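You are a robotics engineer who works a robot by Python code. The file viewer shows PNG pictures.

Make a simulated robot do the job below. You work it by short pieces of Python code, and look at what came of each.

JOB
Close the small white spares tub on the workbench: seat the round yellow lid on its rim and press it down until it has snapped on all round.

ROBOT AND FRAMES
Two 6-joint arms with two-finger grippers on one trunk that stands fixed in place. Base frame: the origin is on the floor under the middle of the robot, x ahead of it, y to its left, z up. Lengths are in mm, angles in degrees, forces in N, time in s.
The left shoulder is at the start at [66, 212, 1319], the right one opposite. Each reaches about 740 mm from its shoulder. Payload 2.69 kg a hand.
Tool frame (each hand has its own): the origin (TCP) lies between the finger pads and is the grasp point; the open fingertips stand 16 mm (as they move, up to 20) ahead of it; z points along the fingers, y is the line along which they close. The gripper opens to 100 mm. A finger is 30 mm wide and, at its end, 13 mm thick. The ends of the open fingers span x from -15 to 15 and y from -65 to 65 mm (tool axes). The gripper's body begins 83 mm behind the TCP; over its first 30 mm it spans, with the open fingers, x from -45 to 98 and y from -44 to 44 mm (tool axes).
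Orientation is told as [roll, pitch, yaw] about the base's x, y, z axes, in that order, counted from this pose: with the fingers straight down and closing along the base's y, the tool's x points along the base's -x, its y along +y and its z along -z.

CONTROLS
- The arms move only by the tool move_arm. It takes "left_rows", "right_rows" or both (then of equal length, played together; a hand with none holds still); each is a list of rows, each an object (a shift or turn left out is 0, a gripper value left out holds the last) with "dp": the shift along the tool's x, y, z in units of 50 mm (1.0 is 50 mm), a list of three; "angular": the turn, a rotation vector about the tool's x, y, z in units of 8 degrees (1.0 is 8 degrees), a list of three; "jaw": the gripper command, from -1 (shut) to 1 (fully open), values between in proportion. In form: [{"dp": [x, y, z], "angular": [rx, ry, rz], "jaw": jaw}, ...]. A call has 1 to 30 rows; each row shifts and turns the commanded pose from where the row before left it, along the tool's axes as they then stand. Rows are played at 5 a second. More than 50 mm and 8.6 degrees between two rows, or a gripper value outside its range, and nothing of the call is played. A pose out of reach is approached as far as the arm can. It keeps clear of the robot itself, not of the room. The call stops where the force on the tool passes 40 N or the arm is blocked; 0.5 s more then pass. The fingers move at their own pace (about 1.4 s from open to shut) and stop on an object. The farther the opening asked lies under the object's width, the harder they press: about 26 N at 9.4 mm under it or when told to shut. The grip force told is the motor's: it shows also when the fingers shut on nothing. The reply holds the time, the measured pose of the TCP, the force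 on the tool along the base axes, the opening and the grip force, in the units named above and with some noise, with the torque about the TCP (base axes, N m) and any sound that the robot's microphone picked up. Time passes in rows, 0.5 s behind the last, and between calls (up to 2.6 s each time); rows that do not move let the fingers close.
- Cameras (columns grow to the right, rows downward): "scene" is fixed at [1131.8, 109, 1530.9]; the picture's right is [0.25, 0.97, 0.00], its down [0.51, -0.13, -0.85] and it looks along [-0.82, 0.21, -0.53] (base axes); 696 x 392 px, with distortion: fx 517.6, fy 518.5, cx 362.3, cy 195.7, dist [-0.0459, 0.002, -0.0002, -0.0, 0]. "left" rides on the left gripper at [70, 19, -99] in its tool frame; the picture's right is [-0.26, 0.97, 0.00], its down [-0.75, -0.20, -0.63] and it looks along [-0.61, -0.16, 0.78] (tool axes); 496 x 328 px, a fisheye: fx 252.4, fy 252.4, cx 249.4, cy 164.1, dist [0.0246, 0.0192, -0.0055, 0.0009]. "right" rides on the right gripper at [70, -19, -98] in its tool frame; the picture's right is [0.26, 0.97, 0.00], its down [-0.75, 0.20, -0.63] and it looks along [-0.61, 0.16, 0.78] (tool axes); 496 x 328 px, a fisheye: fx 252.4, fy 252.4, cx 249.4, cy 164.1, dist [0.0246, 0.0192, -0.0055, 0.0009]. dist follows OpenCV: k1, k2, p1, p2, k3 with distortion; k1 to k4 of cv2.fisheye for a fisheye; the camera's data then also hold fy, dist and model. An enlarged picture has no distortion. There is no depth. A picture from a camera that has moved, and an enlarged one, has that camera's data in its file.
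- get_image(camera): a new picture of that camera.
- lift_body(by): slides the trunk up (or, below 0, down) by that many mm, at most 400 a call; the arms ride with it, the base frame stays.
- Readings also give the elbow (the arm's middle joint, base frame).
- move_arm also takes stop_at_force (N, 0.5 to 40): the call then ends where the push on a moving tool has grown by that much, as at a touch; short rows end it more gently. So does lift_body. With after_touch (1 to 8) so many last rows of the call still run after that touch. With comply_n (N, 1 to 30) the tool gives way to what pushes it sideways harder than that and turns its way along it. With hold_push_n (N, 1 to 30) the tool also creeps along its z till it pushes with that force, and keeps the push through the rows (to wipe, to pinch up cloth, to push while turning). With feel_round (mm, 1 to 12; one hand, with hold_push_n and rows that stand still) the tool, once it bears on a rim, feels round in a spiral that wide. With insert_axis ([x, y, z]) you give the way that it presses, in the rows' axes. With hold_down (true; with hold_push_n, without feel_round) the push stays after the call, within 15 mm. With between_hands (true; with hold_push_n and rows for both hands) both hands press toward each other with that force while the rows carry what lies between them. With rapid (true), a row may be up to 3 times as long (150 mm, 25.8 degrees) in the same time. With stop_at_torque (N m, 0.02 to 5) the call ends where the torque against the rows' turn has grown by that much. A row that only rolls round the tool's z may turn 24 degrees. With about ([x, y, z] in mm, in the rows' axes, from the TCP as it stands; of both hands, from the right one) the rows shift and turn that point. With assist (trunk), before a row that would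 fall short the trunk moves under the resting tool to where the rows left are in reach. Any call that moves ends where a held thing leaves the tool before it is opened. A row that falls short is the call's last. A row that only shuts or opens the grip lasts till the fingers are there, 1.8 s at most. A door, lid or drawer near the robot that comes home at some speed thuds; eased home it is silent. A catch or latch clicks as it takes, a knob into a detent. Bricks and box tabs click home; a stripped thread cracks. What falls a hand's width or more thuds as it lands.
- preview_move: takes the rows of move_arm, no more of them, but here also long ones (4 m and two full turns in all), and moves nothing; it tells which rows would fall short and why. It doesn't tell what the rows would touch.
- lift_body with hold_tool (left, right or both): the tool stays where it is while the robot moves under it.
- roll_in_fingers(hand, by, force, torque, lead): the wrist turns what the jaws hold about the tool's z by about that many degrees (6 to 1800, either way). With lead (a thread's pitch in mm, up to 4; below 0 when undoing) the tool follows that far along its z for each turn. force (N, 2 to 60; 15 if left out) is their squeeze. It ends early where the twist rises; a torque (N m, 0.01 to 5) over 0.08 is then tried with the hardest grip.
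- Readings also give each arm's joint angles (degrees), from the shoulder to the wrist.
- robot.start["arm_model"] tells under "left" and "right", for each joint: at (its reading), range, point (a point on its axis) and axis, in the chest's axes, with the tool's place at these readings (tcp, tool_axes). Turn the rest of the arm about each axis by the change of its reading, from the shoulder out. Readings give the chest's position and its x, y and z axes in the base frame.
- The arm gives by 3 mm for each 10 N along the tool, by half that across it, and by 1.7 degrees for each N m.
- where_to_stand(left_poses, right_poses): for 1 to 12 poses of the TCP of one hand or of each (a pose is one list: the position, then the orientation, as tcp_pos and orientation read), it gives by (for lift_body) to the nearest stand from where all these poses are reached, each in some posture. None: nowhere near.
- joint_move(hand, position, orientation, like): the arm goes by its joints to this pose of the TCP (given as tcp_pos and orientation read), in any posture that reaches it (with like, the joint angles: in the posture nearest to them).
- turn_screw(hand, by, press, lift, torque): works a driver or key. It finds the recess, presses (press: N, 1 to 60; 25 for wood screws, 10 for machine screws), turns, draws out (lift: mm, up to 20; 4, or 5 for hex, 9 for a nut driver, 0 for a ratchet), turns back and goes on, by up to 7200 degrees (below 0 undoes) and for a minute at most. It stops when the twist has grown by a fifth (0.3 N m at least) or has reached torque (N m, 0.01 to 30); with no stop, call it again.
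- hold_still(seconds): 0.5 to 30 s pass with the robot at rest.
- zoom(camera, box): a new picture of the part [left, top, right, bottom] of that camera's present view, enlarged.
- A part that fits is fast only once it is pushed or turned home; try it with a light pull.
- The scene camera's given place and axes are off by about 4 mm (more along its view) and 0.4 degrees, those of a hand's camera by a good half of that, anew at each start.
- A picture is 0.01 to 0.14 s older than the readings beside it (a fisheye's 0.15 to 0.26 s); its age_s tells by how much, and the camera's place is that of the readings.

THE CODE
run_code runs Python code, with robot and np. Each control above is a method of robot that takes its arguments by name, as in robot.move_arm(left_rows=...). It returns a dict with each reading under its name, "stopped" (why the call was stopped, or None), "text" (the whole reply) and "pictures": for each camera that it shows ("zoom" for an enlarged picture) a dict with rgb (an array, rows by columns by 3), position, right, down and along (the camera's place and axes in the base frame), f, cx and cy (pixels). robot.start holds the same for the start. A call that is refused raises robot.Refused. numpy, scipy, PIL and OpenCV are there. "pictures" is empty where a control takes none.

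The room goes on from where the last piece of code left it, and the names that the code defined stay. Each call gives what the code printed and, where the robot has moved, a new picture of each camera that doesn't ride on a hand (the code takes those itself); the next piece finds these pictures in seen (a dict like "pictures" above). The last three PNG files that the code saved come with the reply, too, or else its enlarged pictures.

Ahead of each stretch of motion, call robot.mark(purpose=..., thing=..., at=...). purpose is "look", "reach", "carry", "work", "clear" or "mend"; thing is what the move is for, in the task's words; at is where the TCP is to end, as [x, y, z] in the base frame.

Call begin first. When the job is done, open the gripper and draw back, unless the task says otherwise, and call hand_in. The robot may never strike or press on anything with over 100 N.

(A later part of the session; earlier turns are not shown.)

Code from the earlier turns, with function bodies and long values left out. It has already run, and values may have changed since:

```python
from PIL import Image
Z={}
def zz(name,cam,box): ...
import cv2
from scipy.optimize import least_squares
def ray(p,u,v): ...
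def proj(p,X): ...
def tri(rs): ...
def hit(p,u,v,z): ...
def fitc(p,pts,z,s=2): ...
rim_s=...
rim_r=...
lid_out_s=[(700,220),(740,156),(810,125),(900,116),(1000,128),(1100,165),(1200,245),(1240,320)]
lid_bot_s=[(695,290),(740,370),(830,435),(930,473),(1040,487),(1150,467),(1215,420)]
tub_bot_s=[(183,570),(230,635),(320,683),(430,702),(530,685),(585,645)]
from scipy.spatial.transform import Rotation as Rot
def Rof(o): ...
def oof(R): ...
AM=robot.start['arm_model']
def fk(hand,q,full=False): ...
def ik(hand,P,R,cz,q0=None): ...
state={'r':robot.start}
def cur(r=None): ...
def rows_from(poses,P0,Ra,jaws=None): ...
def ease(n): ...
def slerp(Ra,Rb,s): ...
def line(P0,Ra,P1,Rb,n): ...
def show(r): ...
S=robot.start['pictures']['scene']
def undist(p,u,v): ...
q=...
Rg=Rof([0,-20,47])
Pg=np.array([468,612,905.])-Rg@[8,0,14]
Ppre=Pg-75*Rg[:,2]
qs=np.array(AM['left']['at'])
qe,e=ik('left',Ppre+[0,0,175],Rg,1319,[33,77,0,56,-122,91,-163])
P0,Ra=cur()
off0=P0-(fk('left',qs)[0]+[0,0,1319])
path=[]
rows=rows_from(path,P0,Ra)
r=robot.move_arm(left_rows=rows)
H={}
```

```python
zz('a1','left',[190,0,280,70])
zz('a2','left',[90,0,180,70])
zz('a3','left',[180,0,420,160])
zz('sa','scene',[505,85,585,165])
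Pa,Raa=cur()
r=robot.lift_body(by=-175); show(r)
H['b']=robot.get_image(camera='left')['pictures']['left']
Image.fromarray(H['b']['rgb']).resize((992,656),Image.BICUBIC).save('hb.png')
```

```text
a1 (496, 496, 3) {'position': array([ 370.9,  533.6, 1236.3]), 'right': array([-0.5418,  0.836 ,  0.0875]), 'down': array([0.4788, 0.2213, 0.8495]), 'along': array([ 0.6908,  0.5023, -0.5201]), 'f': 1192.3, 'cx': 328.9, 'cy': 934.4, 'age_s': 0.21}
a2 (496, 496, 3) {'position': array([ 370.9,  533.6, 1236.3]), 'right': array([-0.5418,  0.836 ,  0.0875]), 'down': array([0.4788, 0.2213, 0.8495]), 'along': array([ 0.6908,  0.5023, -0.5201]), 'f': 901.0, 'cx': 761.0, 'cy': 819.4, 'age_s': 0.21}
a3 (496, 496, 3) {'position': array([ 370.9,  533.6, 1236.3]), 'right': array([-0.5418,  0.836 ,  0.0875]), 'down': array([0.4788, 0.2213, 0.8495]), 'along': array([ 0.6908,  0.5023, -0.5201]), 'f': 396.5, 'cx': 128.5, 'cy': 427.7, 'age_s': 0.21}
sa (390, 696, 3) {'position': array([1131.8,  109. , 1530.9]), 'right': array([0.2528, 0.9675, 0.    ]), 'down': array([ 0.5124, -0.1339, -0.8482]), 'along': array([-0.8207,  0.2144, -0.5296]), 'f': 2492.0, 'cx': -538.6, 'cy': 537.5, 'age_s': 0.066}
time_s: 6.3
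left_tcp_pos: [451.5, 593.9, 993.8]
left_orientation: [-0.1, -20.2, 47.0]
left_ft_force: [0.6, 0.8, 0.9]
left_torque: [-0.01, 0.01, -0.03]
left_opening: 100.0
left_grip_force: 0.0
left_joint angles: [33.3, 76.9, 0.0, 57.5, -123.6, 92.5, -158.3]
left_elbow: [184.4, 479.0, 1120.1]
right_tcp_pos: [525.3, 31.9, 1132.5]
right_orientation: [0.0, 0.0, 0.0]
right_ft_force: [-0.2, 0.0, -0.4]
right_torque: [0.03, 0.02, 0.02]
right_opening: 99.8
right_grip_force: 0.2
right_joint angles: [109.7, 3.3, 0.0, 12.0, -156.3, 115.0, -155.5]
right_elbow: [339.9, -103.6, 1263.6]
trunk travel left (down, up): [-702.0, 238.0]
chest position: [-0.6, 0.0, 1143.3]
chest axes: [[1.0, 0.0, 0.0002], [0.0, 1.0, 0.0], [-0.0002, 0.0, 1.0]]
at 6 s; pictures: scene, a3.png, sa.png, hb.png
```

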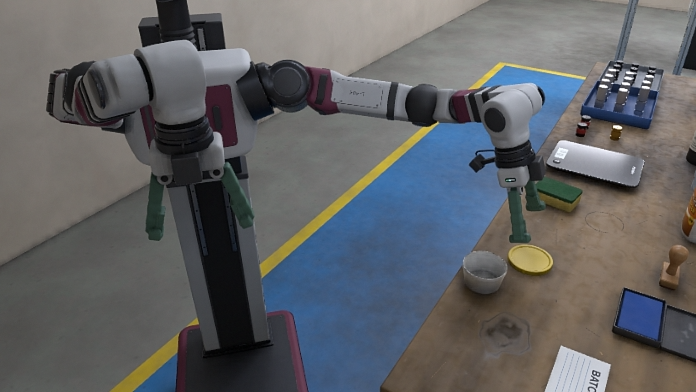

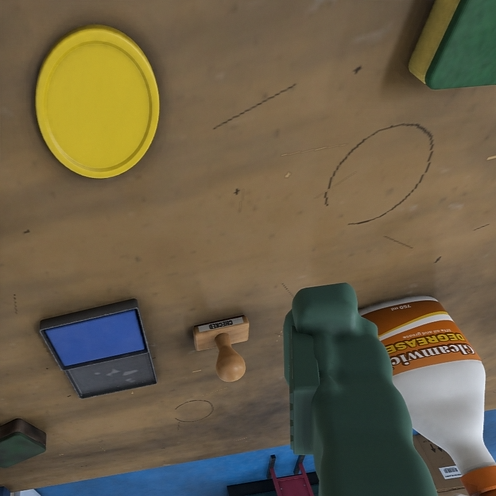

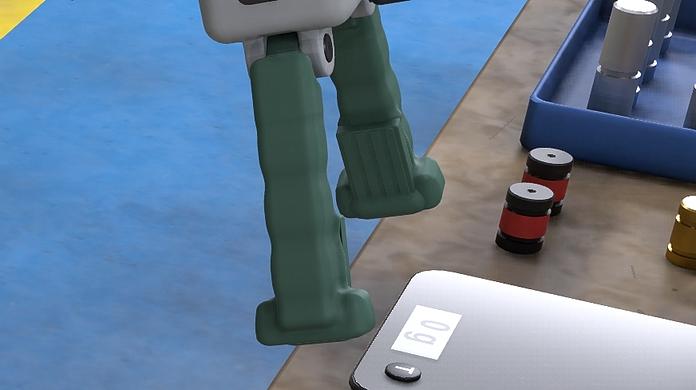

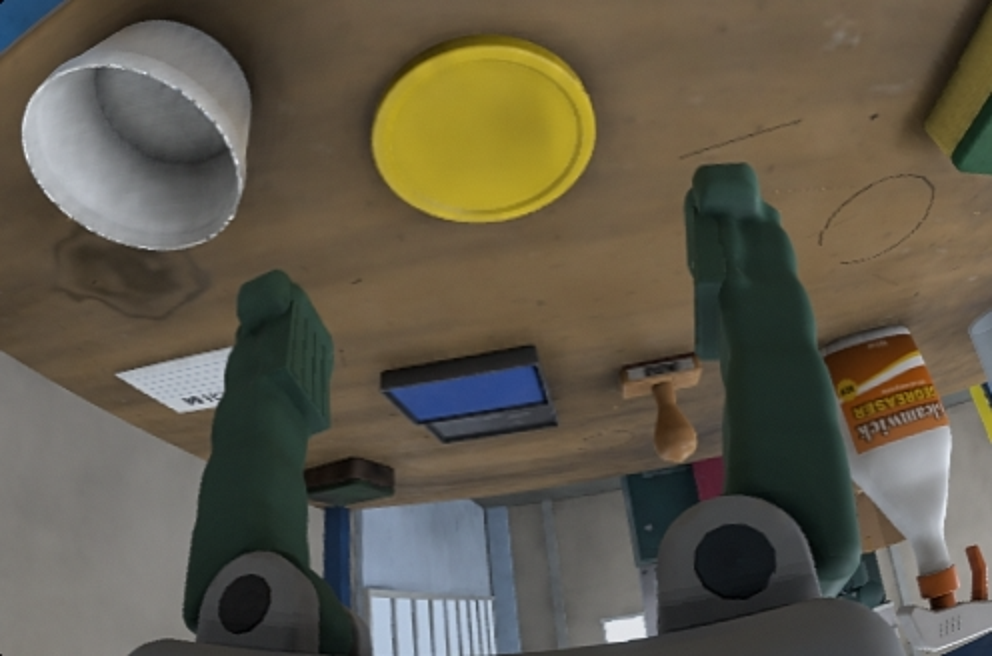

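```python
zz('b1','left',[175,5,310,125])
zz('b2','left',[5,3,135,130])
zz('sb','scene',[455,195,585,300])
zz('b3','left',[180,0,470,200])
for n in ['b1','b2','a1']:
    im=Image.fromarray(Z[n]['rgb']); im.resize((im.width*2,im.height*2),Image.BICUBIC).save(n+'b.png')
Pb,Rb=cur()
```

```text
b1 (496, 496, 3) {'position': array([ 369.9,  533.4, 1061.8]), 'right': array([-0.5408,  0.8364,  0.0891]), 'down': array([0.4791, 0.2193, 0.85  ]), 'along': array([ 0.6914,  0.5023, -0.5193]), 'f': 793.0, 'cx': 274.5, 'cy': 603.3, 'age_s': 0.202}
b2 (496, 496, 3) {'position': array([ 369.9,  533.4, 1061.8]), 'right': array([-0.5408,  0.8364,  0.0891]), 'down': array([0.4791, 0.2193, 0.85  ]), 'along': array([ 0.6914,  0.5023, -0.5193]), 'f': 424.1, 'cx': 702.1, 'cy': 510.0, 'age_s': 0.202}
sb (390, 696, 3) {'position': array([1131.8,  109. , 1530.9]), 'right': array([0.2528, 0.9675, 0.    ]), 'down': array([ 0.5124, -0.1339, -0.8482]), 'along': array([-0.8207,  0.2144, -0.5296]), 'f': 1903.2, 'cx': -236.5, 'cy': 2.5, 'age_s': 0.092}
b3 (496, 496, 3) {'position': array([ 369.9,  533.4, 1061.8]), 'right': array([-0.5408,  0.8364,  0.0891]), 'down': array([0.4791, 0.2193, 0.85  ]), 'along': array([ 0.6914,  0.5023, -0.5193]), 'f': 291.3, 'cx': 94.3, 'cy': 369.8, 'age_s': 0.202}
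at 6 s; pictures: b1b.png, b2b.png, a1b.png
```

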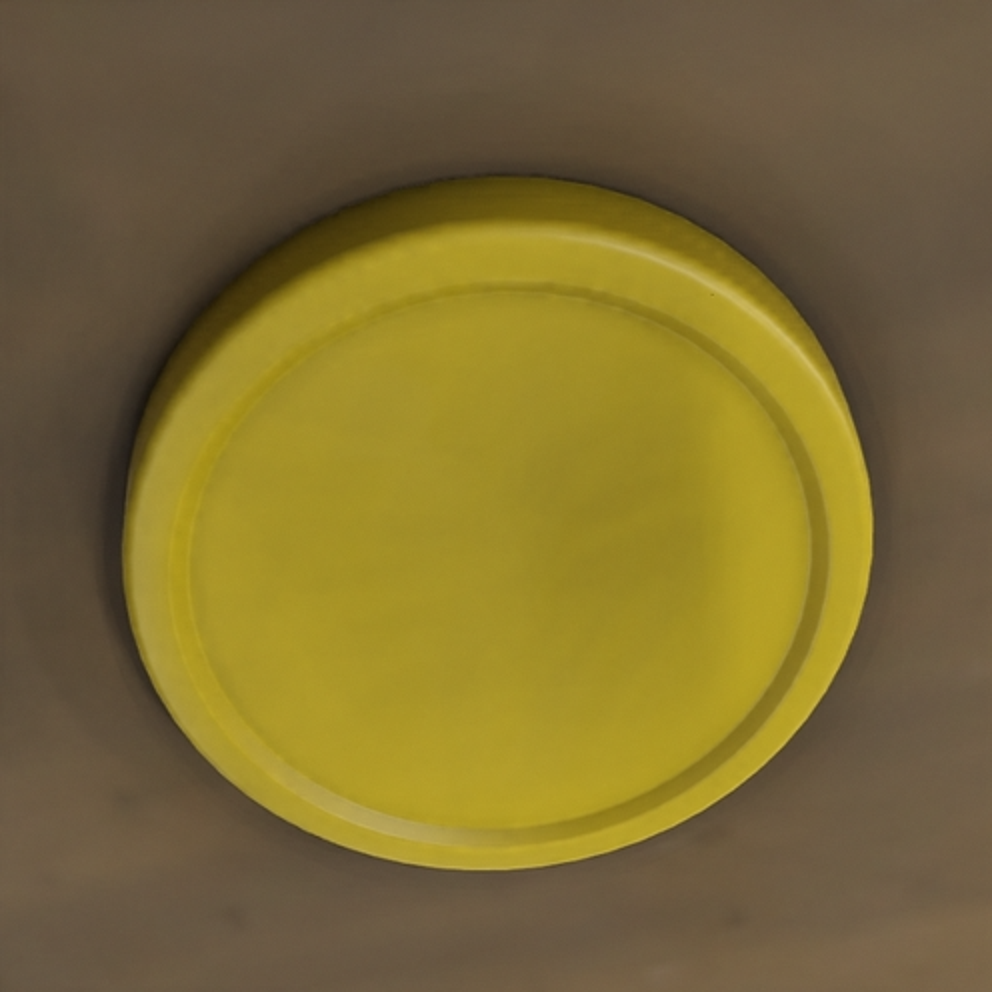

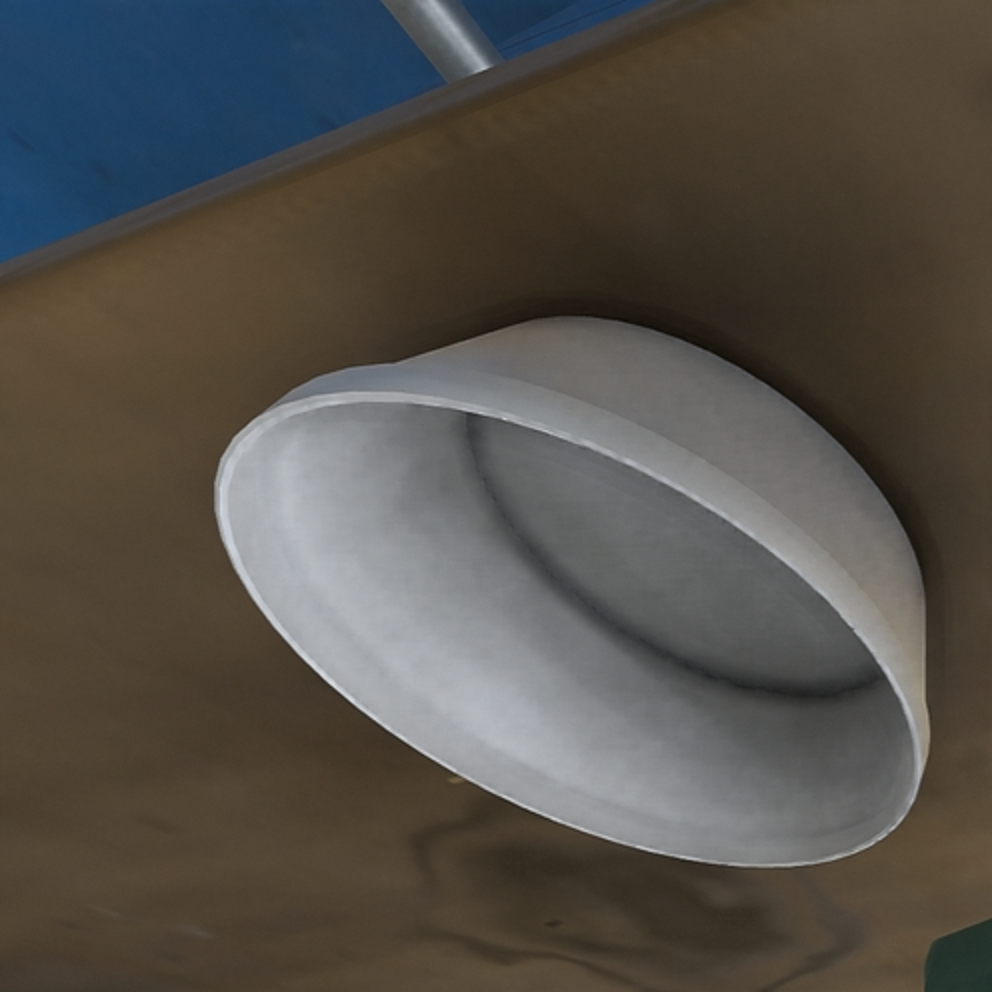

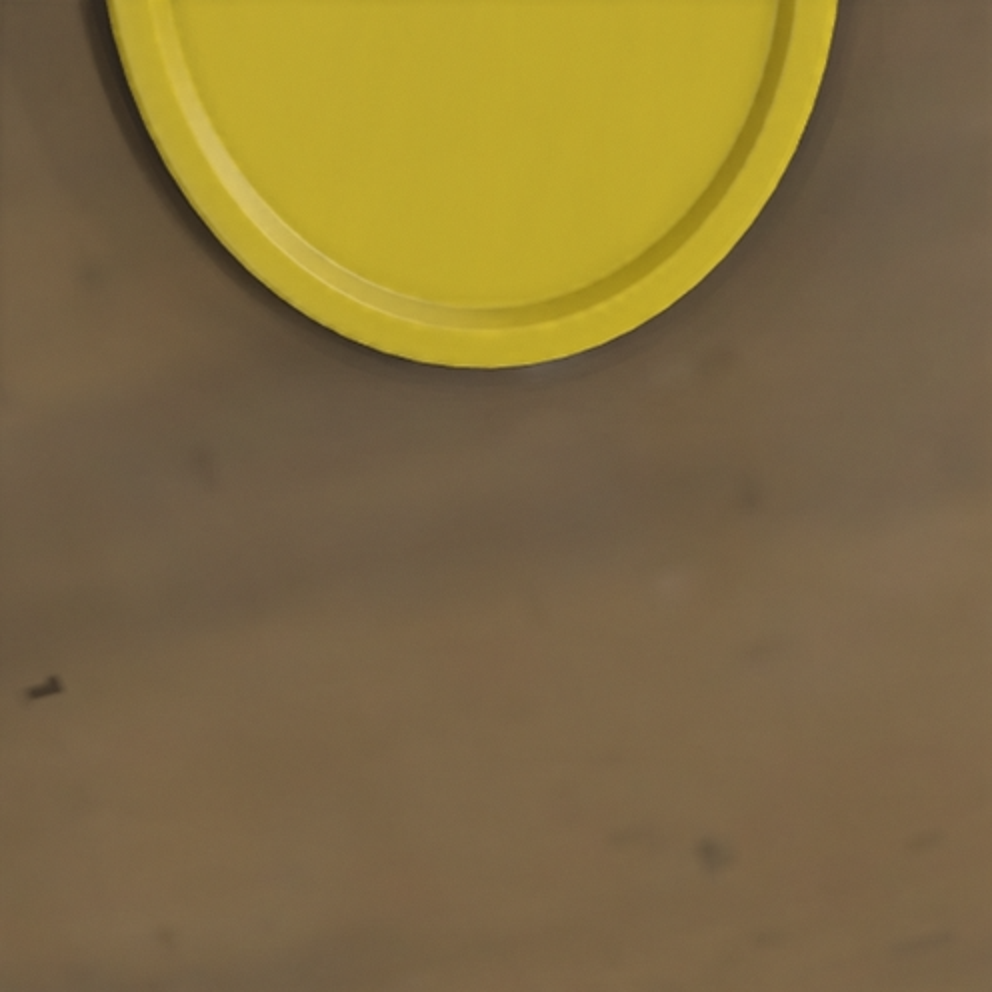

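```python
from scipy.spatial import ConvexHull
def yellow_contour(p,seed,n=60,thr=None):
    im=p['rgb'].astype(np.float32)
    im=cv2.GaussianBlur(im,(0,0),0.7)
    s=((im[...,0]+im[...,1])/2-im[...,2])/((im[...,0]+im[...,1])/2+8)
    t=thr or 0.5*(np.percentile(s,30)+0.70)
    big=cv2.resize(s,None,fx=3,fy=3,interpolation=cv2.INTER_LINEAR)
    m=(big>t).astype(np.uint8)
    m=cv2.morphologyEx(m,cv2.MORPH_OPEN,np.ones((7,7),np.uint8))
    cs,_=cv2.findContours(m,cv2.RETR_EXTERNAL,cv2.CHAIN_APPROX_NONE)
    c=max(cs,key=cv2.contourArea)[:,0,:].astype(float)
    c=(c+.5)/3-.5
    h,w=s.shape
    c=c[(c[:,0]>2)&(c[:,1]>2)&(c[:,0]<w-3)&(c[:,1]<h-3)]
    return c[np.linspace(0,len(c)-1,n).astype(int)]
def draw(p,ptsl,name,sc=2,cols=[(255,0,0),(0,255,255),(255,0,255),(0,255,0)]):
    im=cv2.resize(p['rgb'],None,fx=sc,fy=sc,interpolation=cv2.INTER_CUBIC).copy()
    for pts,c in zip(ptsl,cols*3):
        for u,v in pts: cv2.circle(im,(int(round((u+.5)*sc-.5)),int(round((v+.5)*sc-.5))),1,c,-1)
    if name: Image.fromarray(im).save(name)
    return im
LC={n:yellow_contour(Z[n],None,thr=t) for n,t in [('b1',.5),('a1',.55),('a3',.55),('zl',.55),('zs',.38),('zr',.58)]}
ims=[cv2.resize(draw(Z[n],[LC[n]],None),(660,660) if n!='zs' else (660,370)) for n in LC]
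ims=[np.pad(i,((0,660-i.shape[0]),(0,0),(0,0))) for i in ims]
Image.fromarray(np.vstack([np.hstack(ims[:3]),np.hstack(ims[3:])])).save('cont.png')
```

```text
at 6 s; pictures: cont.png
```

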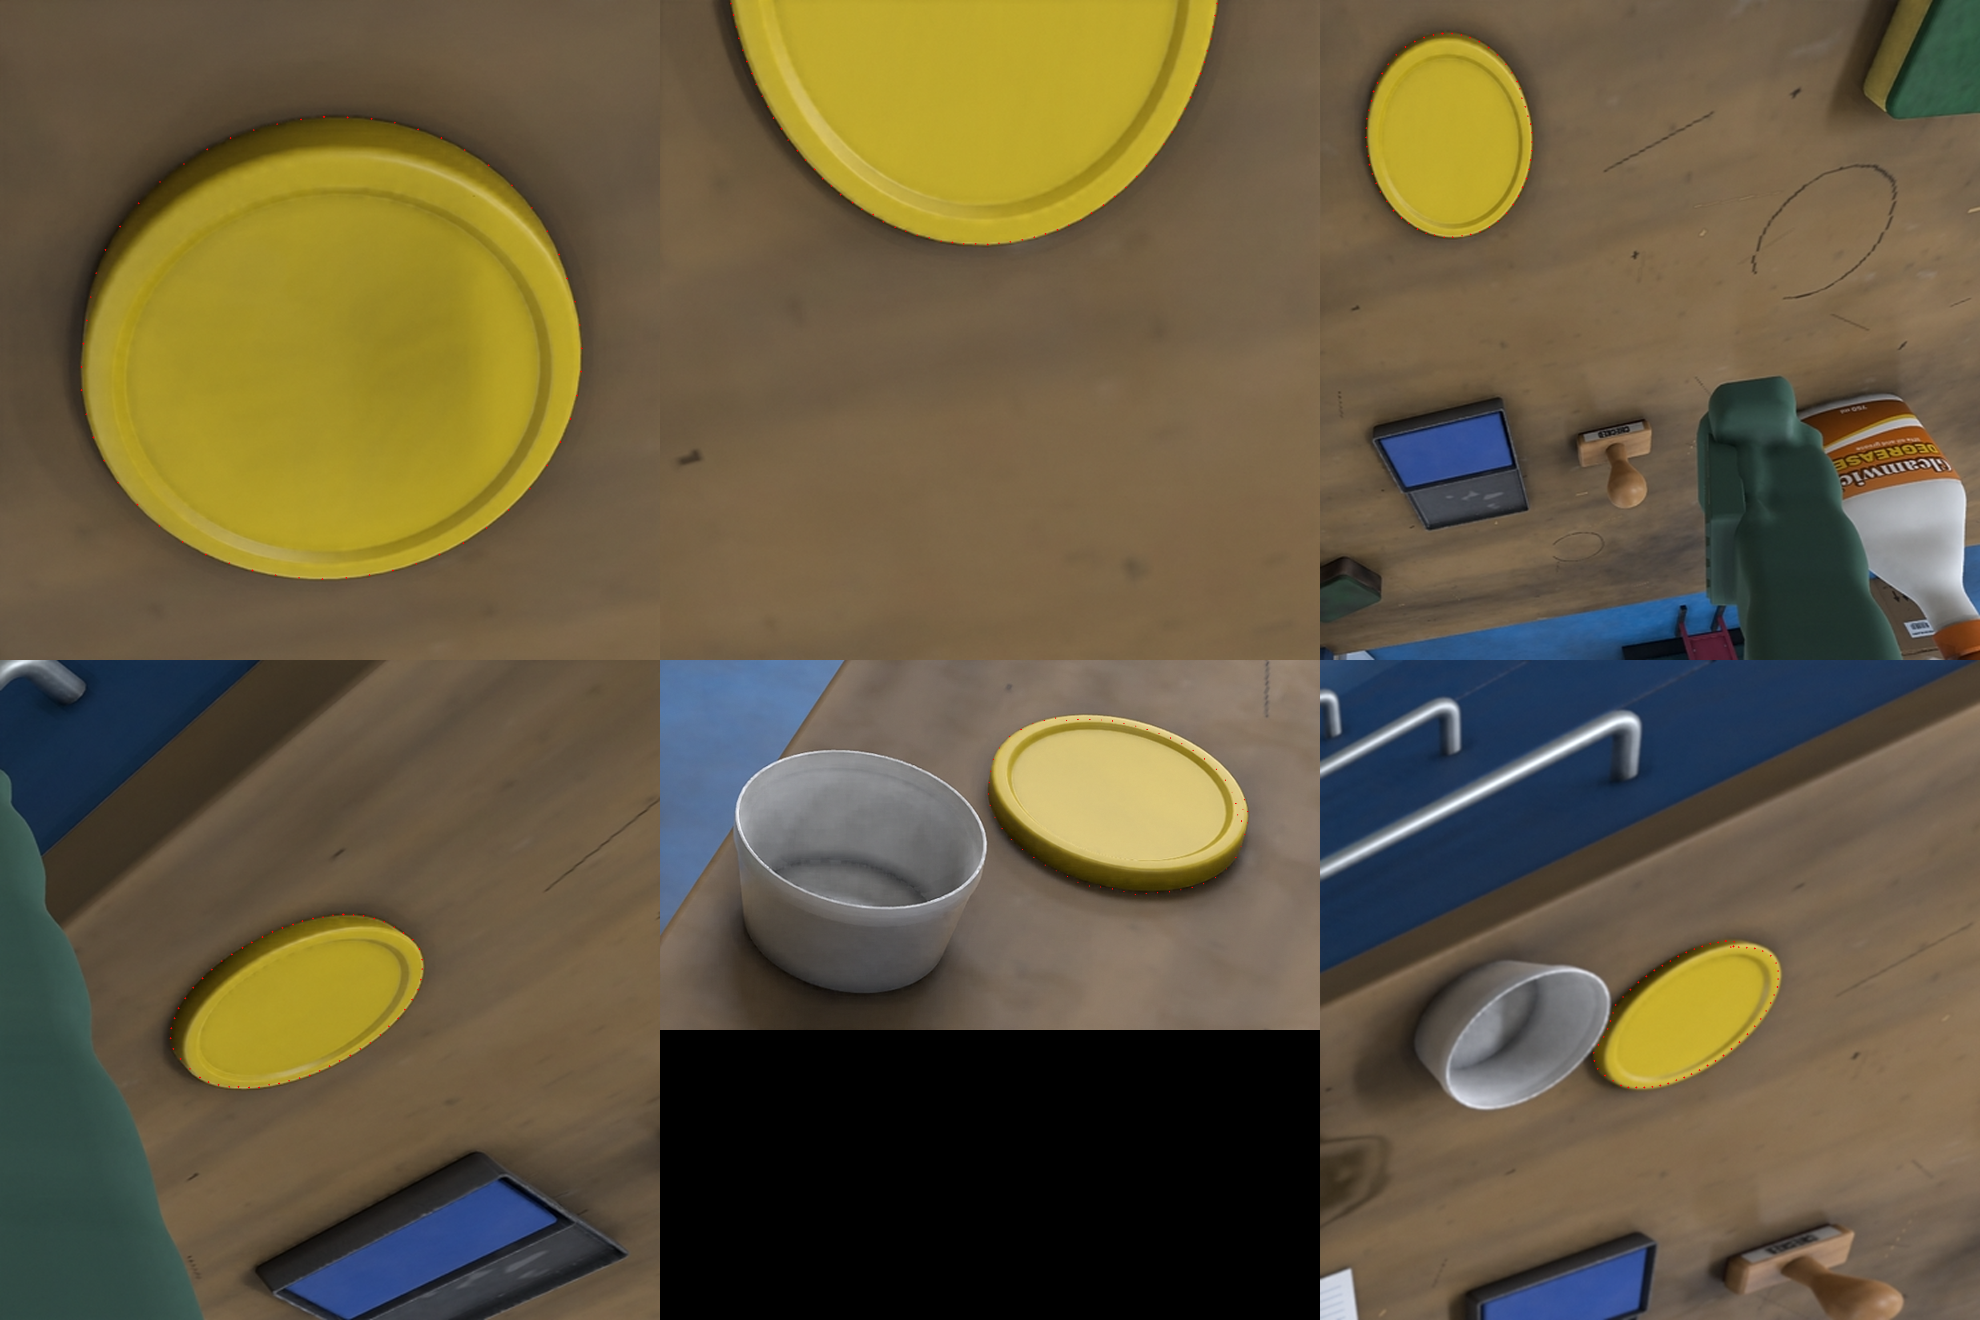

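```python
h2=lambda pts:(np.array(pts,float)+.5)/2-.5
LC['zs']=np.vstack([h2(lid_out_s),h2(lid_bot_s)])
TH=np.linspace(0,2*np.pi,180,endpoint=False)
def circ(c,r,R=np.eye(3)): return np.asarray(c)+ (np.stack([r*np.cos(TH),r*np.sin(TH),0*TH],1))@R.T
def sdist(poly,pts):
    h=ConvexHull(poly); return (pts@h.equations[:,:2].T+h.equations[:,2]).max(1)
def adj(p,e):
    A=np.stack([p['right'],p['down'],p['along']],1); U,_,Vt=np.linalg.svd(A);A=U@Vt
    q=dict(p); q['position']=p['position']+A@e[:3]
    B=A@Rot.from_rotvec(np.radians(e[3:6])).as_matrix()
    q['right'],q['down'],q['along']=B.T; return q
def lidpts(c,r,h,R=np.eye(3)):
    c=np.asarray(c,float);n=R[:,2]
    return np.vstack([circ(c,r,R),circ(c+n*(h-.8),r,R),circ(c+n*h,r-.8,R)])
rim_b=[(220,495),(245,440),(300,406),(375,396),(500,416),(620,458),(750,537),(850,628),(910,715),(920,780),(890,833),(830,860),(760,866),(620,843),(480,786),(360,711),(270,615)]
tubbot_b=[(560,317),(620,320),(700,347),(780,396),(850,458),(900,520),(920,572)]
RIM={'zs':h2(rim_s),'zr':h2(rim_r),'b2':h2(rim_b)}
BOT={'zs':h2(tub_bot_s),'b2':h2(tubbot_b)}
camof={'zs':'s','zr':'r','zl':'l','a1':'l','a3':'l','b1':'l','b2':'l'}
shot={'zl':0,'a1':1,'a3':1,'b1':2,'b2':2}
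def unpack(x):
    return dict(lid=x[0:2],zt=x[2],rl=x[3],hl=x[4],tub=x[5:7],ht=x[7],rt=x[8],rb=x[9],s=x[10:16],l=x[16:22],r=x[22:28],n=x[28:].reshape(-1,6))
def camadj(n,U):
    e=U[camof[n]].copy()
    if n in shot: e=e+U['n'][shot[n]]
    return adj(Z[n],e)
def res(x):
    U=unpack(x);out=[]
    for n,c in LC.items():
        p=camadj(n,U); out.append(sdist(proj(p,lidpts([*U['lid'],U['zt']],U['rl'],U['hl'])),c)/ (1.0*np.sqrt(len(c)/15)))
    for n,c in RIM.items():
        out.append(sdist(proj(camadj(n,U),circ([*U['tub'],U['zt']+U['ht']],U['rt'])),c))
    for n,c in BOT.items():
        out.append(sdist(proj(camadj(n,U),circ([*U['tub'],U['zt']],U['rb'])),c)/1.5)
    out.append(U['s']/[2.5,2.5,5,.25,.25,.25]);out.append(U['l']/[1.4,1.4,2.5,.15,.15,.15]);out.append(U['r']/[1.8,1.8,3,.2,.2,.2])
    out.append((U['n']/[.5,.5,.5,.08,.08,.08]).ravel())
    return np.concatenate(out)
x0=np.r_[468,612,900,42,8,500,493,41,38.5,32,np.zeros(18+18)]
sol=least_squares(res,x0,loss='soft_l1')
U=unpack(sol.x); sd=unpack(np.sqrt(np.diag(np.linalg.inv(sol.jac.T@sol.jac))))
for k in U: print(k,np.round(U[k],2),'+-',np.round(sd[k],1))
print(np.sqrt(np.mean(sol.fun**2)))
```

```text
lid [465.51 605.85] +- [1.4 1.6]
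zt 902.53 +- 2.2
rl 41.81 +- 0.2
hl 8.36 +- 0.3
tub [498.14 490.69] +- [1.4 1.5]
ht 40.6 +- 0.4
rt 38.45 +- 0.1
rb 32.01 +- 0.3
s [-6.44  1.75 -0.69 -0.18 -0.22 -0.89] +- [3.5 2.6 3.4 0.2 0.2 0.3]
l [ 0.98  0.22  1.8   0.13 -0.07  0.07] +- [1.3 1.3 1.8 0.1 0.1 0.1]
r [ 0.13 -0.07 -8.79  0.07  0.36 -0.35] +- [1.6 1.6 4.7 0.2 0.3 0.2]
n [[ 0.05  0.02  0.03  0.01 -0.   -0.  ]
 [ 0.25 -0.47 -0.21  0.07  0.03  0.03]
 [-0.19  0.5   0.26 -0.03 -0.05 -0.  ]] +- [[0.5 0.5 0.5 0.1 0.1 0.1]
 [0.5 0.7 0.5 0.1 0.1 0.1]
 [0.5 0.7 0.5 0.1 0.1 0.1]]
0.5358188493478945
at 6 s; pictures: none, as the robot has not moved
```

```python
Pg=np.array([466.7,607.2,923.6])
P0,Ra=cur()
Pn=Pg+[0,0,5.5]
path=line(P0,Ra,Pn,Rg,7)
rows=rows_from(path,P0,Ra,jaws=[0.88]*7)
print(robot.preview_move(left_rows=rows)['text'])
robot.mark(purpose='reach',thing='round yellow lid',at=Pg.round().tolist())
r=robot.move_arm(left_rows=rows); show(r)
H['c']=robot.get_image(camera='left')['pictures']['left']
Image.fromarray(H['c']['rgb']).resize((992,656),Image.BICUBIC).save('hc.png')
zz('c1','left',[110,50,400,260])
zz('sc','scene',[490,225,570,285])
Pc,Rc=cur()
```

```text
every row is in reach
time_s: 8.0
left_tcp_pos: [467.8, 607.6, 927.7]
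left_orientation: [0.3, -20.0, 46.8]
left_ft_force: [-0.2, 0.1, 0.0]
left_torque: [-0.03, 0.01, 0.0]
left_opening: 94.0
left_grip_force: 0.1
left_joint angles: [33.6, 69.5, 0.0, 47.9, -129.8, 83.9, -163.4]
left_elbow: [204.3, 467.7, 1089.9]
right_tcp_pos: [526.7, 31.5, 1134.1]
right_orientation: [0.0, 0.0, -0.1]
right_ft_force: [-0.1, 0.5, -0.5]
right_torque: [-0.01, 0.02, -0.02]
right_opening: 99.8
right_grip_force: 0.1
right_joint angles: [109.5, 3.3, 0.0, 12.4, -156.3, 115.2, -155.4]
right_elbow: [343.2, -103.4, 1263.8]
left joints allow a turn about the tool's z of: [0.0, -330.0]
trunk travel left (down, up): [-702.0, 238.0]
chest position: [-0.1, 0.3, 1143.3]
chest axes: [[1.0, 0.0, -0.0002], [0.0, 1.0, -0.0002], [0.0002, 0.0002, 1.0]]
c1 (496, 496, 3) {'position': array([387.1, 546. , 996.5]), 'right': array([-0.542 ,  0.8351,  0.0939]), 'down': array([0.4848, 0.2195, 0.8466]), 'along': array([ 0.6865,  0.5044, -0.5238]), 'f': 360.6, 'cx': 235.9, 'cy': 265.4, 'age_s': 0.224}
sc (390, 696, 3) {'position': array([1131.8,  109. , 1530.9]), 'right': array([0.2528, 0.9675, 0.    ]), 'down': array([ 0.5124, -0.1339, -0.8482]), 'along': array([-0.8207,  0.2144, -0.5296]), 'f': 3322.6, 'cx': -735.6, 'cy': -188.2, 'age_s': 0.08}
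at 8 s; pictures: scene, hc.png, c1.png, sc.png
```

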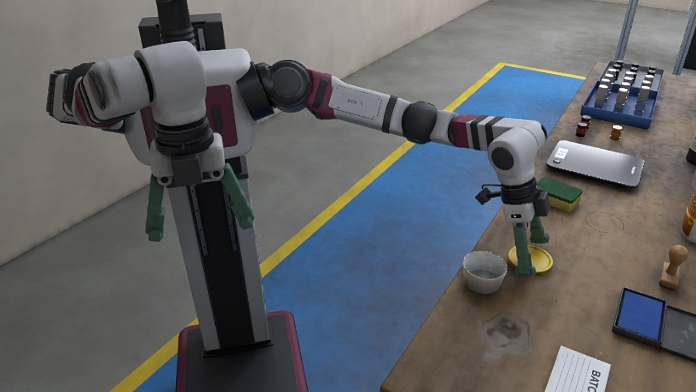

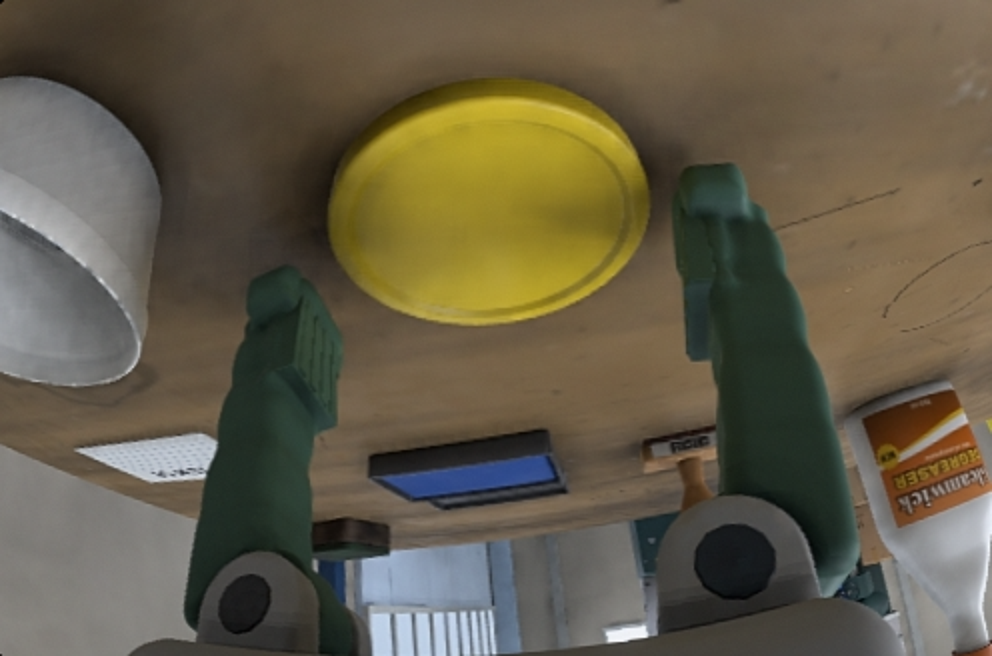

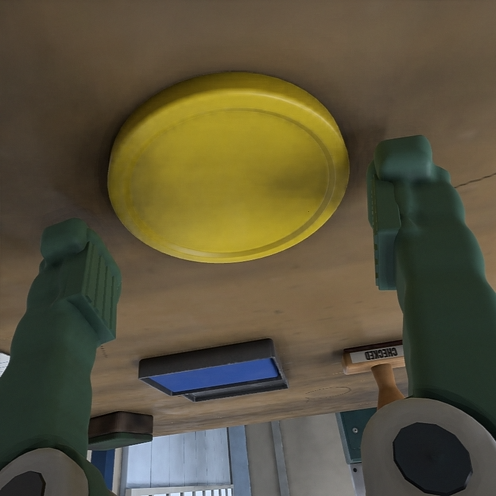

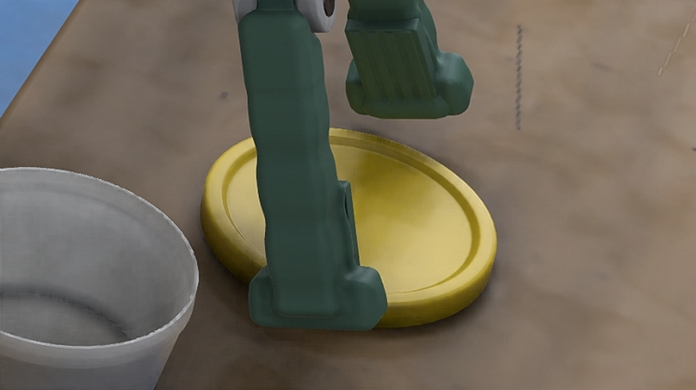

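```python
zz('c2','left',[155,25,335,175])
LC['c2']=yellow_contour(Z['c2'],None,thr=.5); camof['c2']='l'; shot['c2']=3
x0=np.r_[sol.x,np.zeros(6)]
sol=least_squares(res,x0,loss='soft_l1')
U=unpack(sol.x); sd=unpack(np.sqrt(np.diag(np.linalg.inv(sol.jac.T@sol.jac))))
for k in U: print(k,np.round(U[k],2),'+-',np.round(sd[k],1))
print(np.sqrt(np.mean(sol.fun**2)))
print('lid in tool',Rc.T@(np.r_[U['lid'],U['zt']+6]-Pc))
def box(x,y,z):
    pts=[]
    for t in np.linspace(0,1,12):
        for a in (0,1):
            for b in (0,1):
                L=lambda r,t:r[0]+t*(r[1]-r[0])
                pts+= [[L(x,t),y[a],z[b]],[x[a],L(y,t),z[b]],[x[a],y[b],L(z,t)]]
    return np.array(pts)
fb=np.vstack([box((-15,15),(49,62),(6,16.5)),box((-15,15),(-49,-62),(6,16.5))])
W=fb@Rc.T+Pc
ps=adj(Z['sc'],U['s']); pl=adj(Z['c1'],U['l'])
draw(Z['sc'],[proj(ps,W),proj(ps,lidpts([*U['lid'],U['zt']],U['rl'],U['hl']))],'o1.png')
draw(Z['c1'],[proj(pl,W),proj(pl,lidpts([*U['lid'],U['zt']],U['rl'],U['hl']))],'o2.png');
```

```text
c2 (496, 496, 3) {'position': array([387.1, 546. , 996.5]), 'right': array([-0.542 ,  0.8351,  0.0939]), 'down': array([0.4848, 0.2195, 0.8466]), 'along': array([ 0.6865,  0.5044, -0.5238]), 'f': 603.4, 'cx': 261.0, 'cy': 426.6, 'age_s': 0.224}
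lid [466.66 606.65] +- [1.4 1.7]
zt 900.21 +- 2.1
rl 42.0 +- 0.2
hl 8.26 +- 0.3
tub [499.29 491.01] +- [1.5 1.6]
ht 40.98 +- 0.4
rt 38.58 +- 0.1
rb 32.02 +- 0.3
s [-7.08  2.21 -3.59 -0.23 -0.18 -0.79] +- [3.5 2.8 3.7 0.2 0.2 0.2]
l [ 1.18  0.02  2.68  0.16 -0.11  0.03] +- [1.3 1.2 1.9 0.1 0.1 0.1]
r [-0.3   0.06 -8.57  0.06  0.27 -0.36] +- [1.6 1.6 4.4 0.2 0.3 0.2]
n [[ 0.03 -0.04  0.02  0.01 -0.   -0.01]
 [ 0.31 -0.47 -0.04  0.04  0.03  0.03]
 [-0.34 -0.07  1.03 -0.01 -0.05  0.01]
 [ 0.11  1.07 -0.51 -0.02 -0.01 -0.02]] +- [[0.5 0.5 0.5 0.1 0.1 0.1]
 [0.5 0.7 0.5 0.1 0.1 0.1]
 [0.4 0.4 0.6 0.1 0.1 0.1]
 [0.4 0.6 0.7 0.1 0.1 0.1]]
0.5421111338172255
lid in tool [ 8.73354475  0.07704278 19.69492719]
at 8 s; pictures: c2.png, o1.png, o2.png
```

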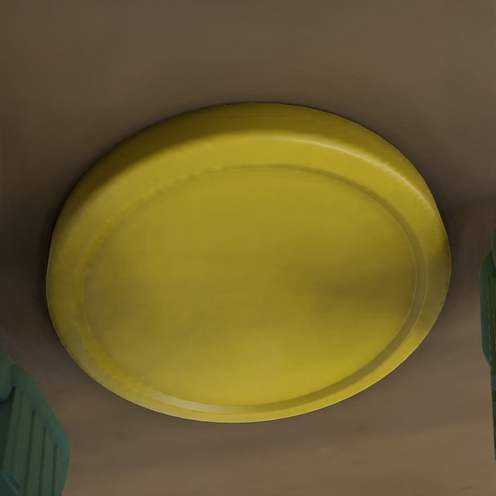

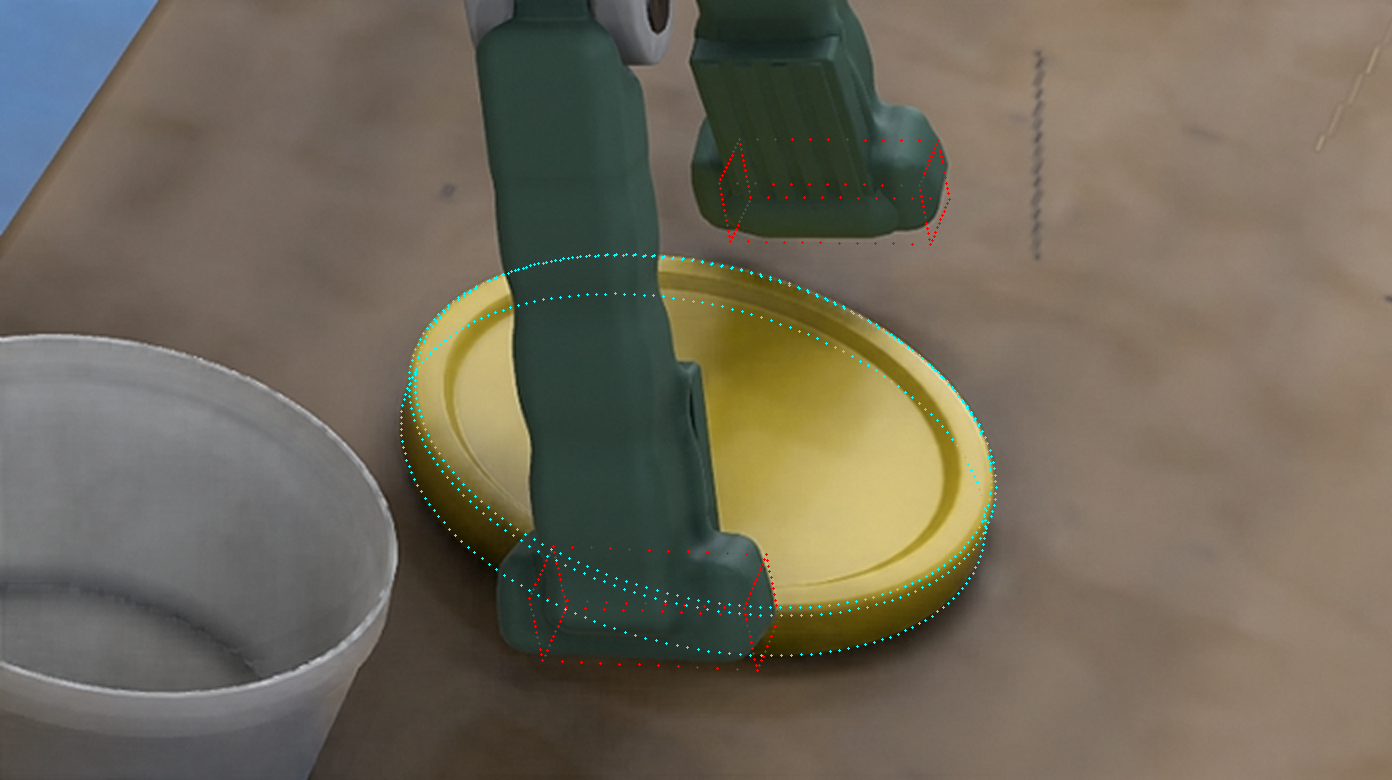

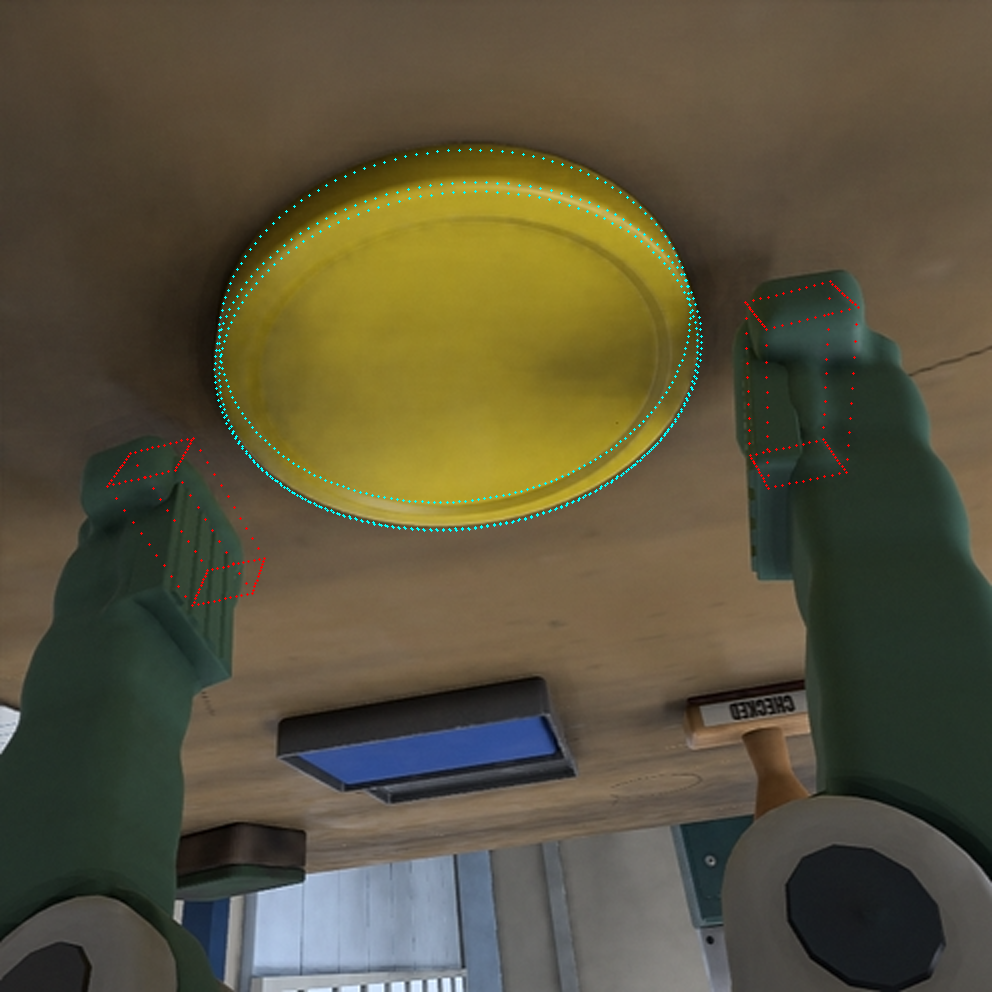

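```python
P0,Ra=cur()
rows=[]
for i in range(10):
    d=Ra.T@np.array([0,0,-1.3]) + (np.array([0,1.0,0]) if i<2 else 0)
    rows.append({'dp':(d/50).tolist()})
r=robot.move_arm(left_rows=rows,stop_at_force=2.5); show(r)
zz('d1','left',[110,50,400,260])
zz('sd','scene',[490,225,570,285])
Pd,Rd=cur()
```

```text
time_s: 10.2
left_tcp_pos: [465.7, 609.8, 918.6]
left_orientation: [0.4, -20.0, 46.9]
left_ft_force: [-1.0, 0.1, 0.4]
left_torque: [0.01, -0.01, -0.02]
left_opening: 94.0
left_grip_force: 0.1
left_joint angles: [32.7, 69.2, 0.0, 47.4, -129.5, 82.5, -163.7]
left_elbow: [199.1, 469.9, 1086.2]
right_tcp_pos: [526.5, 31.5, 1134.1]
right_orientation: [0.0, 0.0, 0.0]
right_ft_force: [0.2, 0.3, 0.3]
right_torque: [-0.03, 0.01, 0.02]
right_opening: 99.8
right_grip_force: 0.1
right_joint angles: [109.5, 3.3, 0.0, 12.4, -156.3, 115.2, -155.4]
right_elbow: [341.4, -103.9, 1258.7]
left joints allow a turn about the tool's z of: [0.0, -330.0]
trunk travel left (down, up): [-702.0, 238.0]
chest position: [-0.4, 0.2, 1143.3]
chest axes: [[1.0, 0.0001, 0.0], [-0.0001, 1.0, -0.0002], [0.0, 0.0002, 1.0]]
stopped in row 8 (left hand): the force on the tool changed by as much as was asked; the commanded pose now lies on the row's line, as far along as the tool got
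d1 (496, 496, 3) {'position': array([384.8, 549.3, 987.7]), 'right': array([-0.5408,  0.8361,  0.0916]), 'down': array([0.4835, 0.2198, 0.8473]), 'along': array([ 0.6883,  0.5025, -0.5232]), 'f': 360.6, 'cx': 235.9, 'cy': 265.4, 'age_s': 0.206}
sd (390, 696, 3) {'position': array([1131.8,  109. , 1530.9]), 'right': array([0.2528, 0.9675, 0.    ]), 'down': array([ 0.5124, -0.1339, -0.8482]), 'along': array([-0.8207,  0.2144, -0.5296]), 'f': 3322.6, 'cx': -735.6, 'cy': -188.2, 'age_s': 0.096}
at 10 s; pictures: scene, d1.png, sd.png
```

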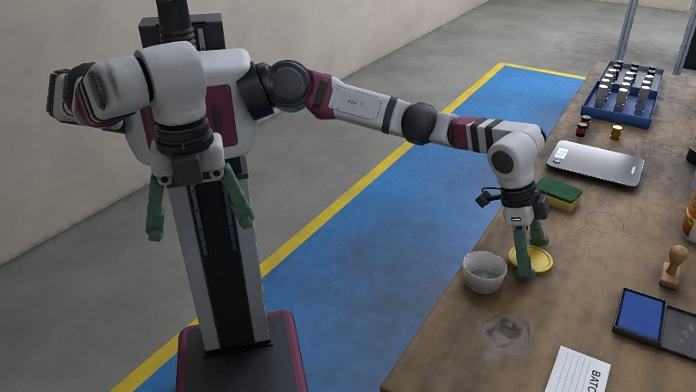

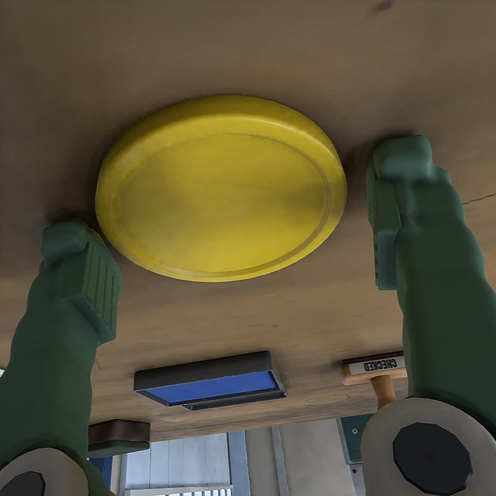

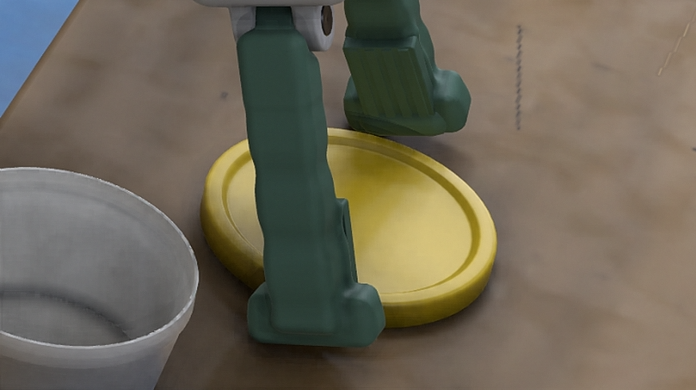

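```python
P0,Ra=cur()
rows=[{'dp':(Ra.T@np.array([0,0,1.2])/50).tolist()},{'jaw':0.48},{}]
r=robot.move_arm(left_rows=rows); show(r)
zz('e1','left',[110,50,400,260])
zz('se','scene',[490,225,570,285])
zz('e2','left',[140,35,350,200])
Pe,Re=cur()
```

```text
time_s: 11.4
left_tcp_pos: [465.0, 609.2, 920.6]
left_orientation: [0.3, -20.0, 46.9]
left_ft_force: [0.4, -0.4, -0.2]
left_mean force: [0.22, -0.33, 0.34]
left_torque: [-0.01, -0.03, 0.02]
left_opening: 86.4
left_grip_force: 26.5
left_joint angles: [32.5, 69.3, 0.0, 47.8, -129.3, 82.7, -163.5]
left_elbow: [199.1, 469.9, 1086.2]
right_tcp_pos: [526.7, 31.3, 1134.0]
right_orientation: [0.0, 0.0, -0.1]
right_ft_force: [0.4, 0.3, -0.9]
right_mean force: [0.18, 0.37, 0.17]
right_torque: [-0.01, -0.01, 0.01]
right_opening: 99.8
right_grip_force: 0.1
right_joint angles: [109.5, 3.3, 0.0, 12.4, -156.3, 115.2, -155.4]
right_elbow: [341.4, -103.9, 1258.7]
left joints allow a turn about the tool's z of: [0.0, -330.0]
trunk travel left (down, up): [-702.0, 238.0]
chest position: [-0.2, 0.2, 1143.3]
chest axes: [[1.0, -0.0001, -0.0002], [0.0001, 1.0, -0.0001], [0.0002, 0.0001, 1.0]]
e1 (496, 496, 3) {'position': array([384.5, 547.5, 989.2]), 'right': array([-0.5389,  0.8373,  0.0919]), 'down': array([0.4844, 0.2187, 0.8471]), 'along': array([ 0.6892,  0.5011, -0.5234]), 'f': 360.6, 'cx': 235.9, 'cy': 265.4, 'age_s': 0.194}
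se (390, 696, 3) {'position': array([1131.8,  109. , 1530.9]), 'right': array([0.2528, 0.9675, 0.    ]), 'down': array([ 0.5124, -0.1339, -0.8482]), 'along': array([-0.8207,  0.2144, -0.5296]), 'f': 3322.6, 'cx': -735.6, 'cy': -188.2, 'age_s': 0.083}
e2 (496, 496, 3) {'position': array([384.5, 547.5, 989.2]), 'right': array([-0.5389,  0.8373,  0.0919]), 'down': array([0.4844, 0.2187, 0.8471]), 'along': array([ 0.6892,  0.5011, -0.5234]), 'f': 516.4, 'cx': 259.4, 'cy': 361.7, 'age_s': 0.194}
at 11 s; pictures: scene, e1.png, se.png, e2.png
```

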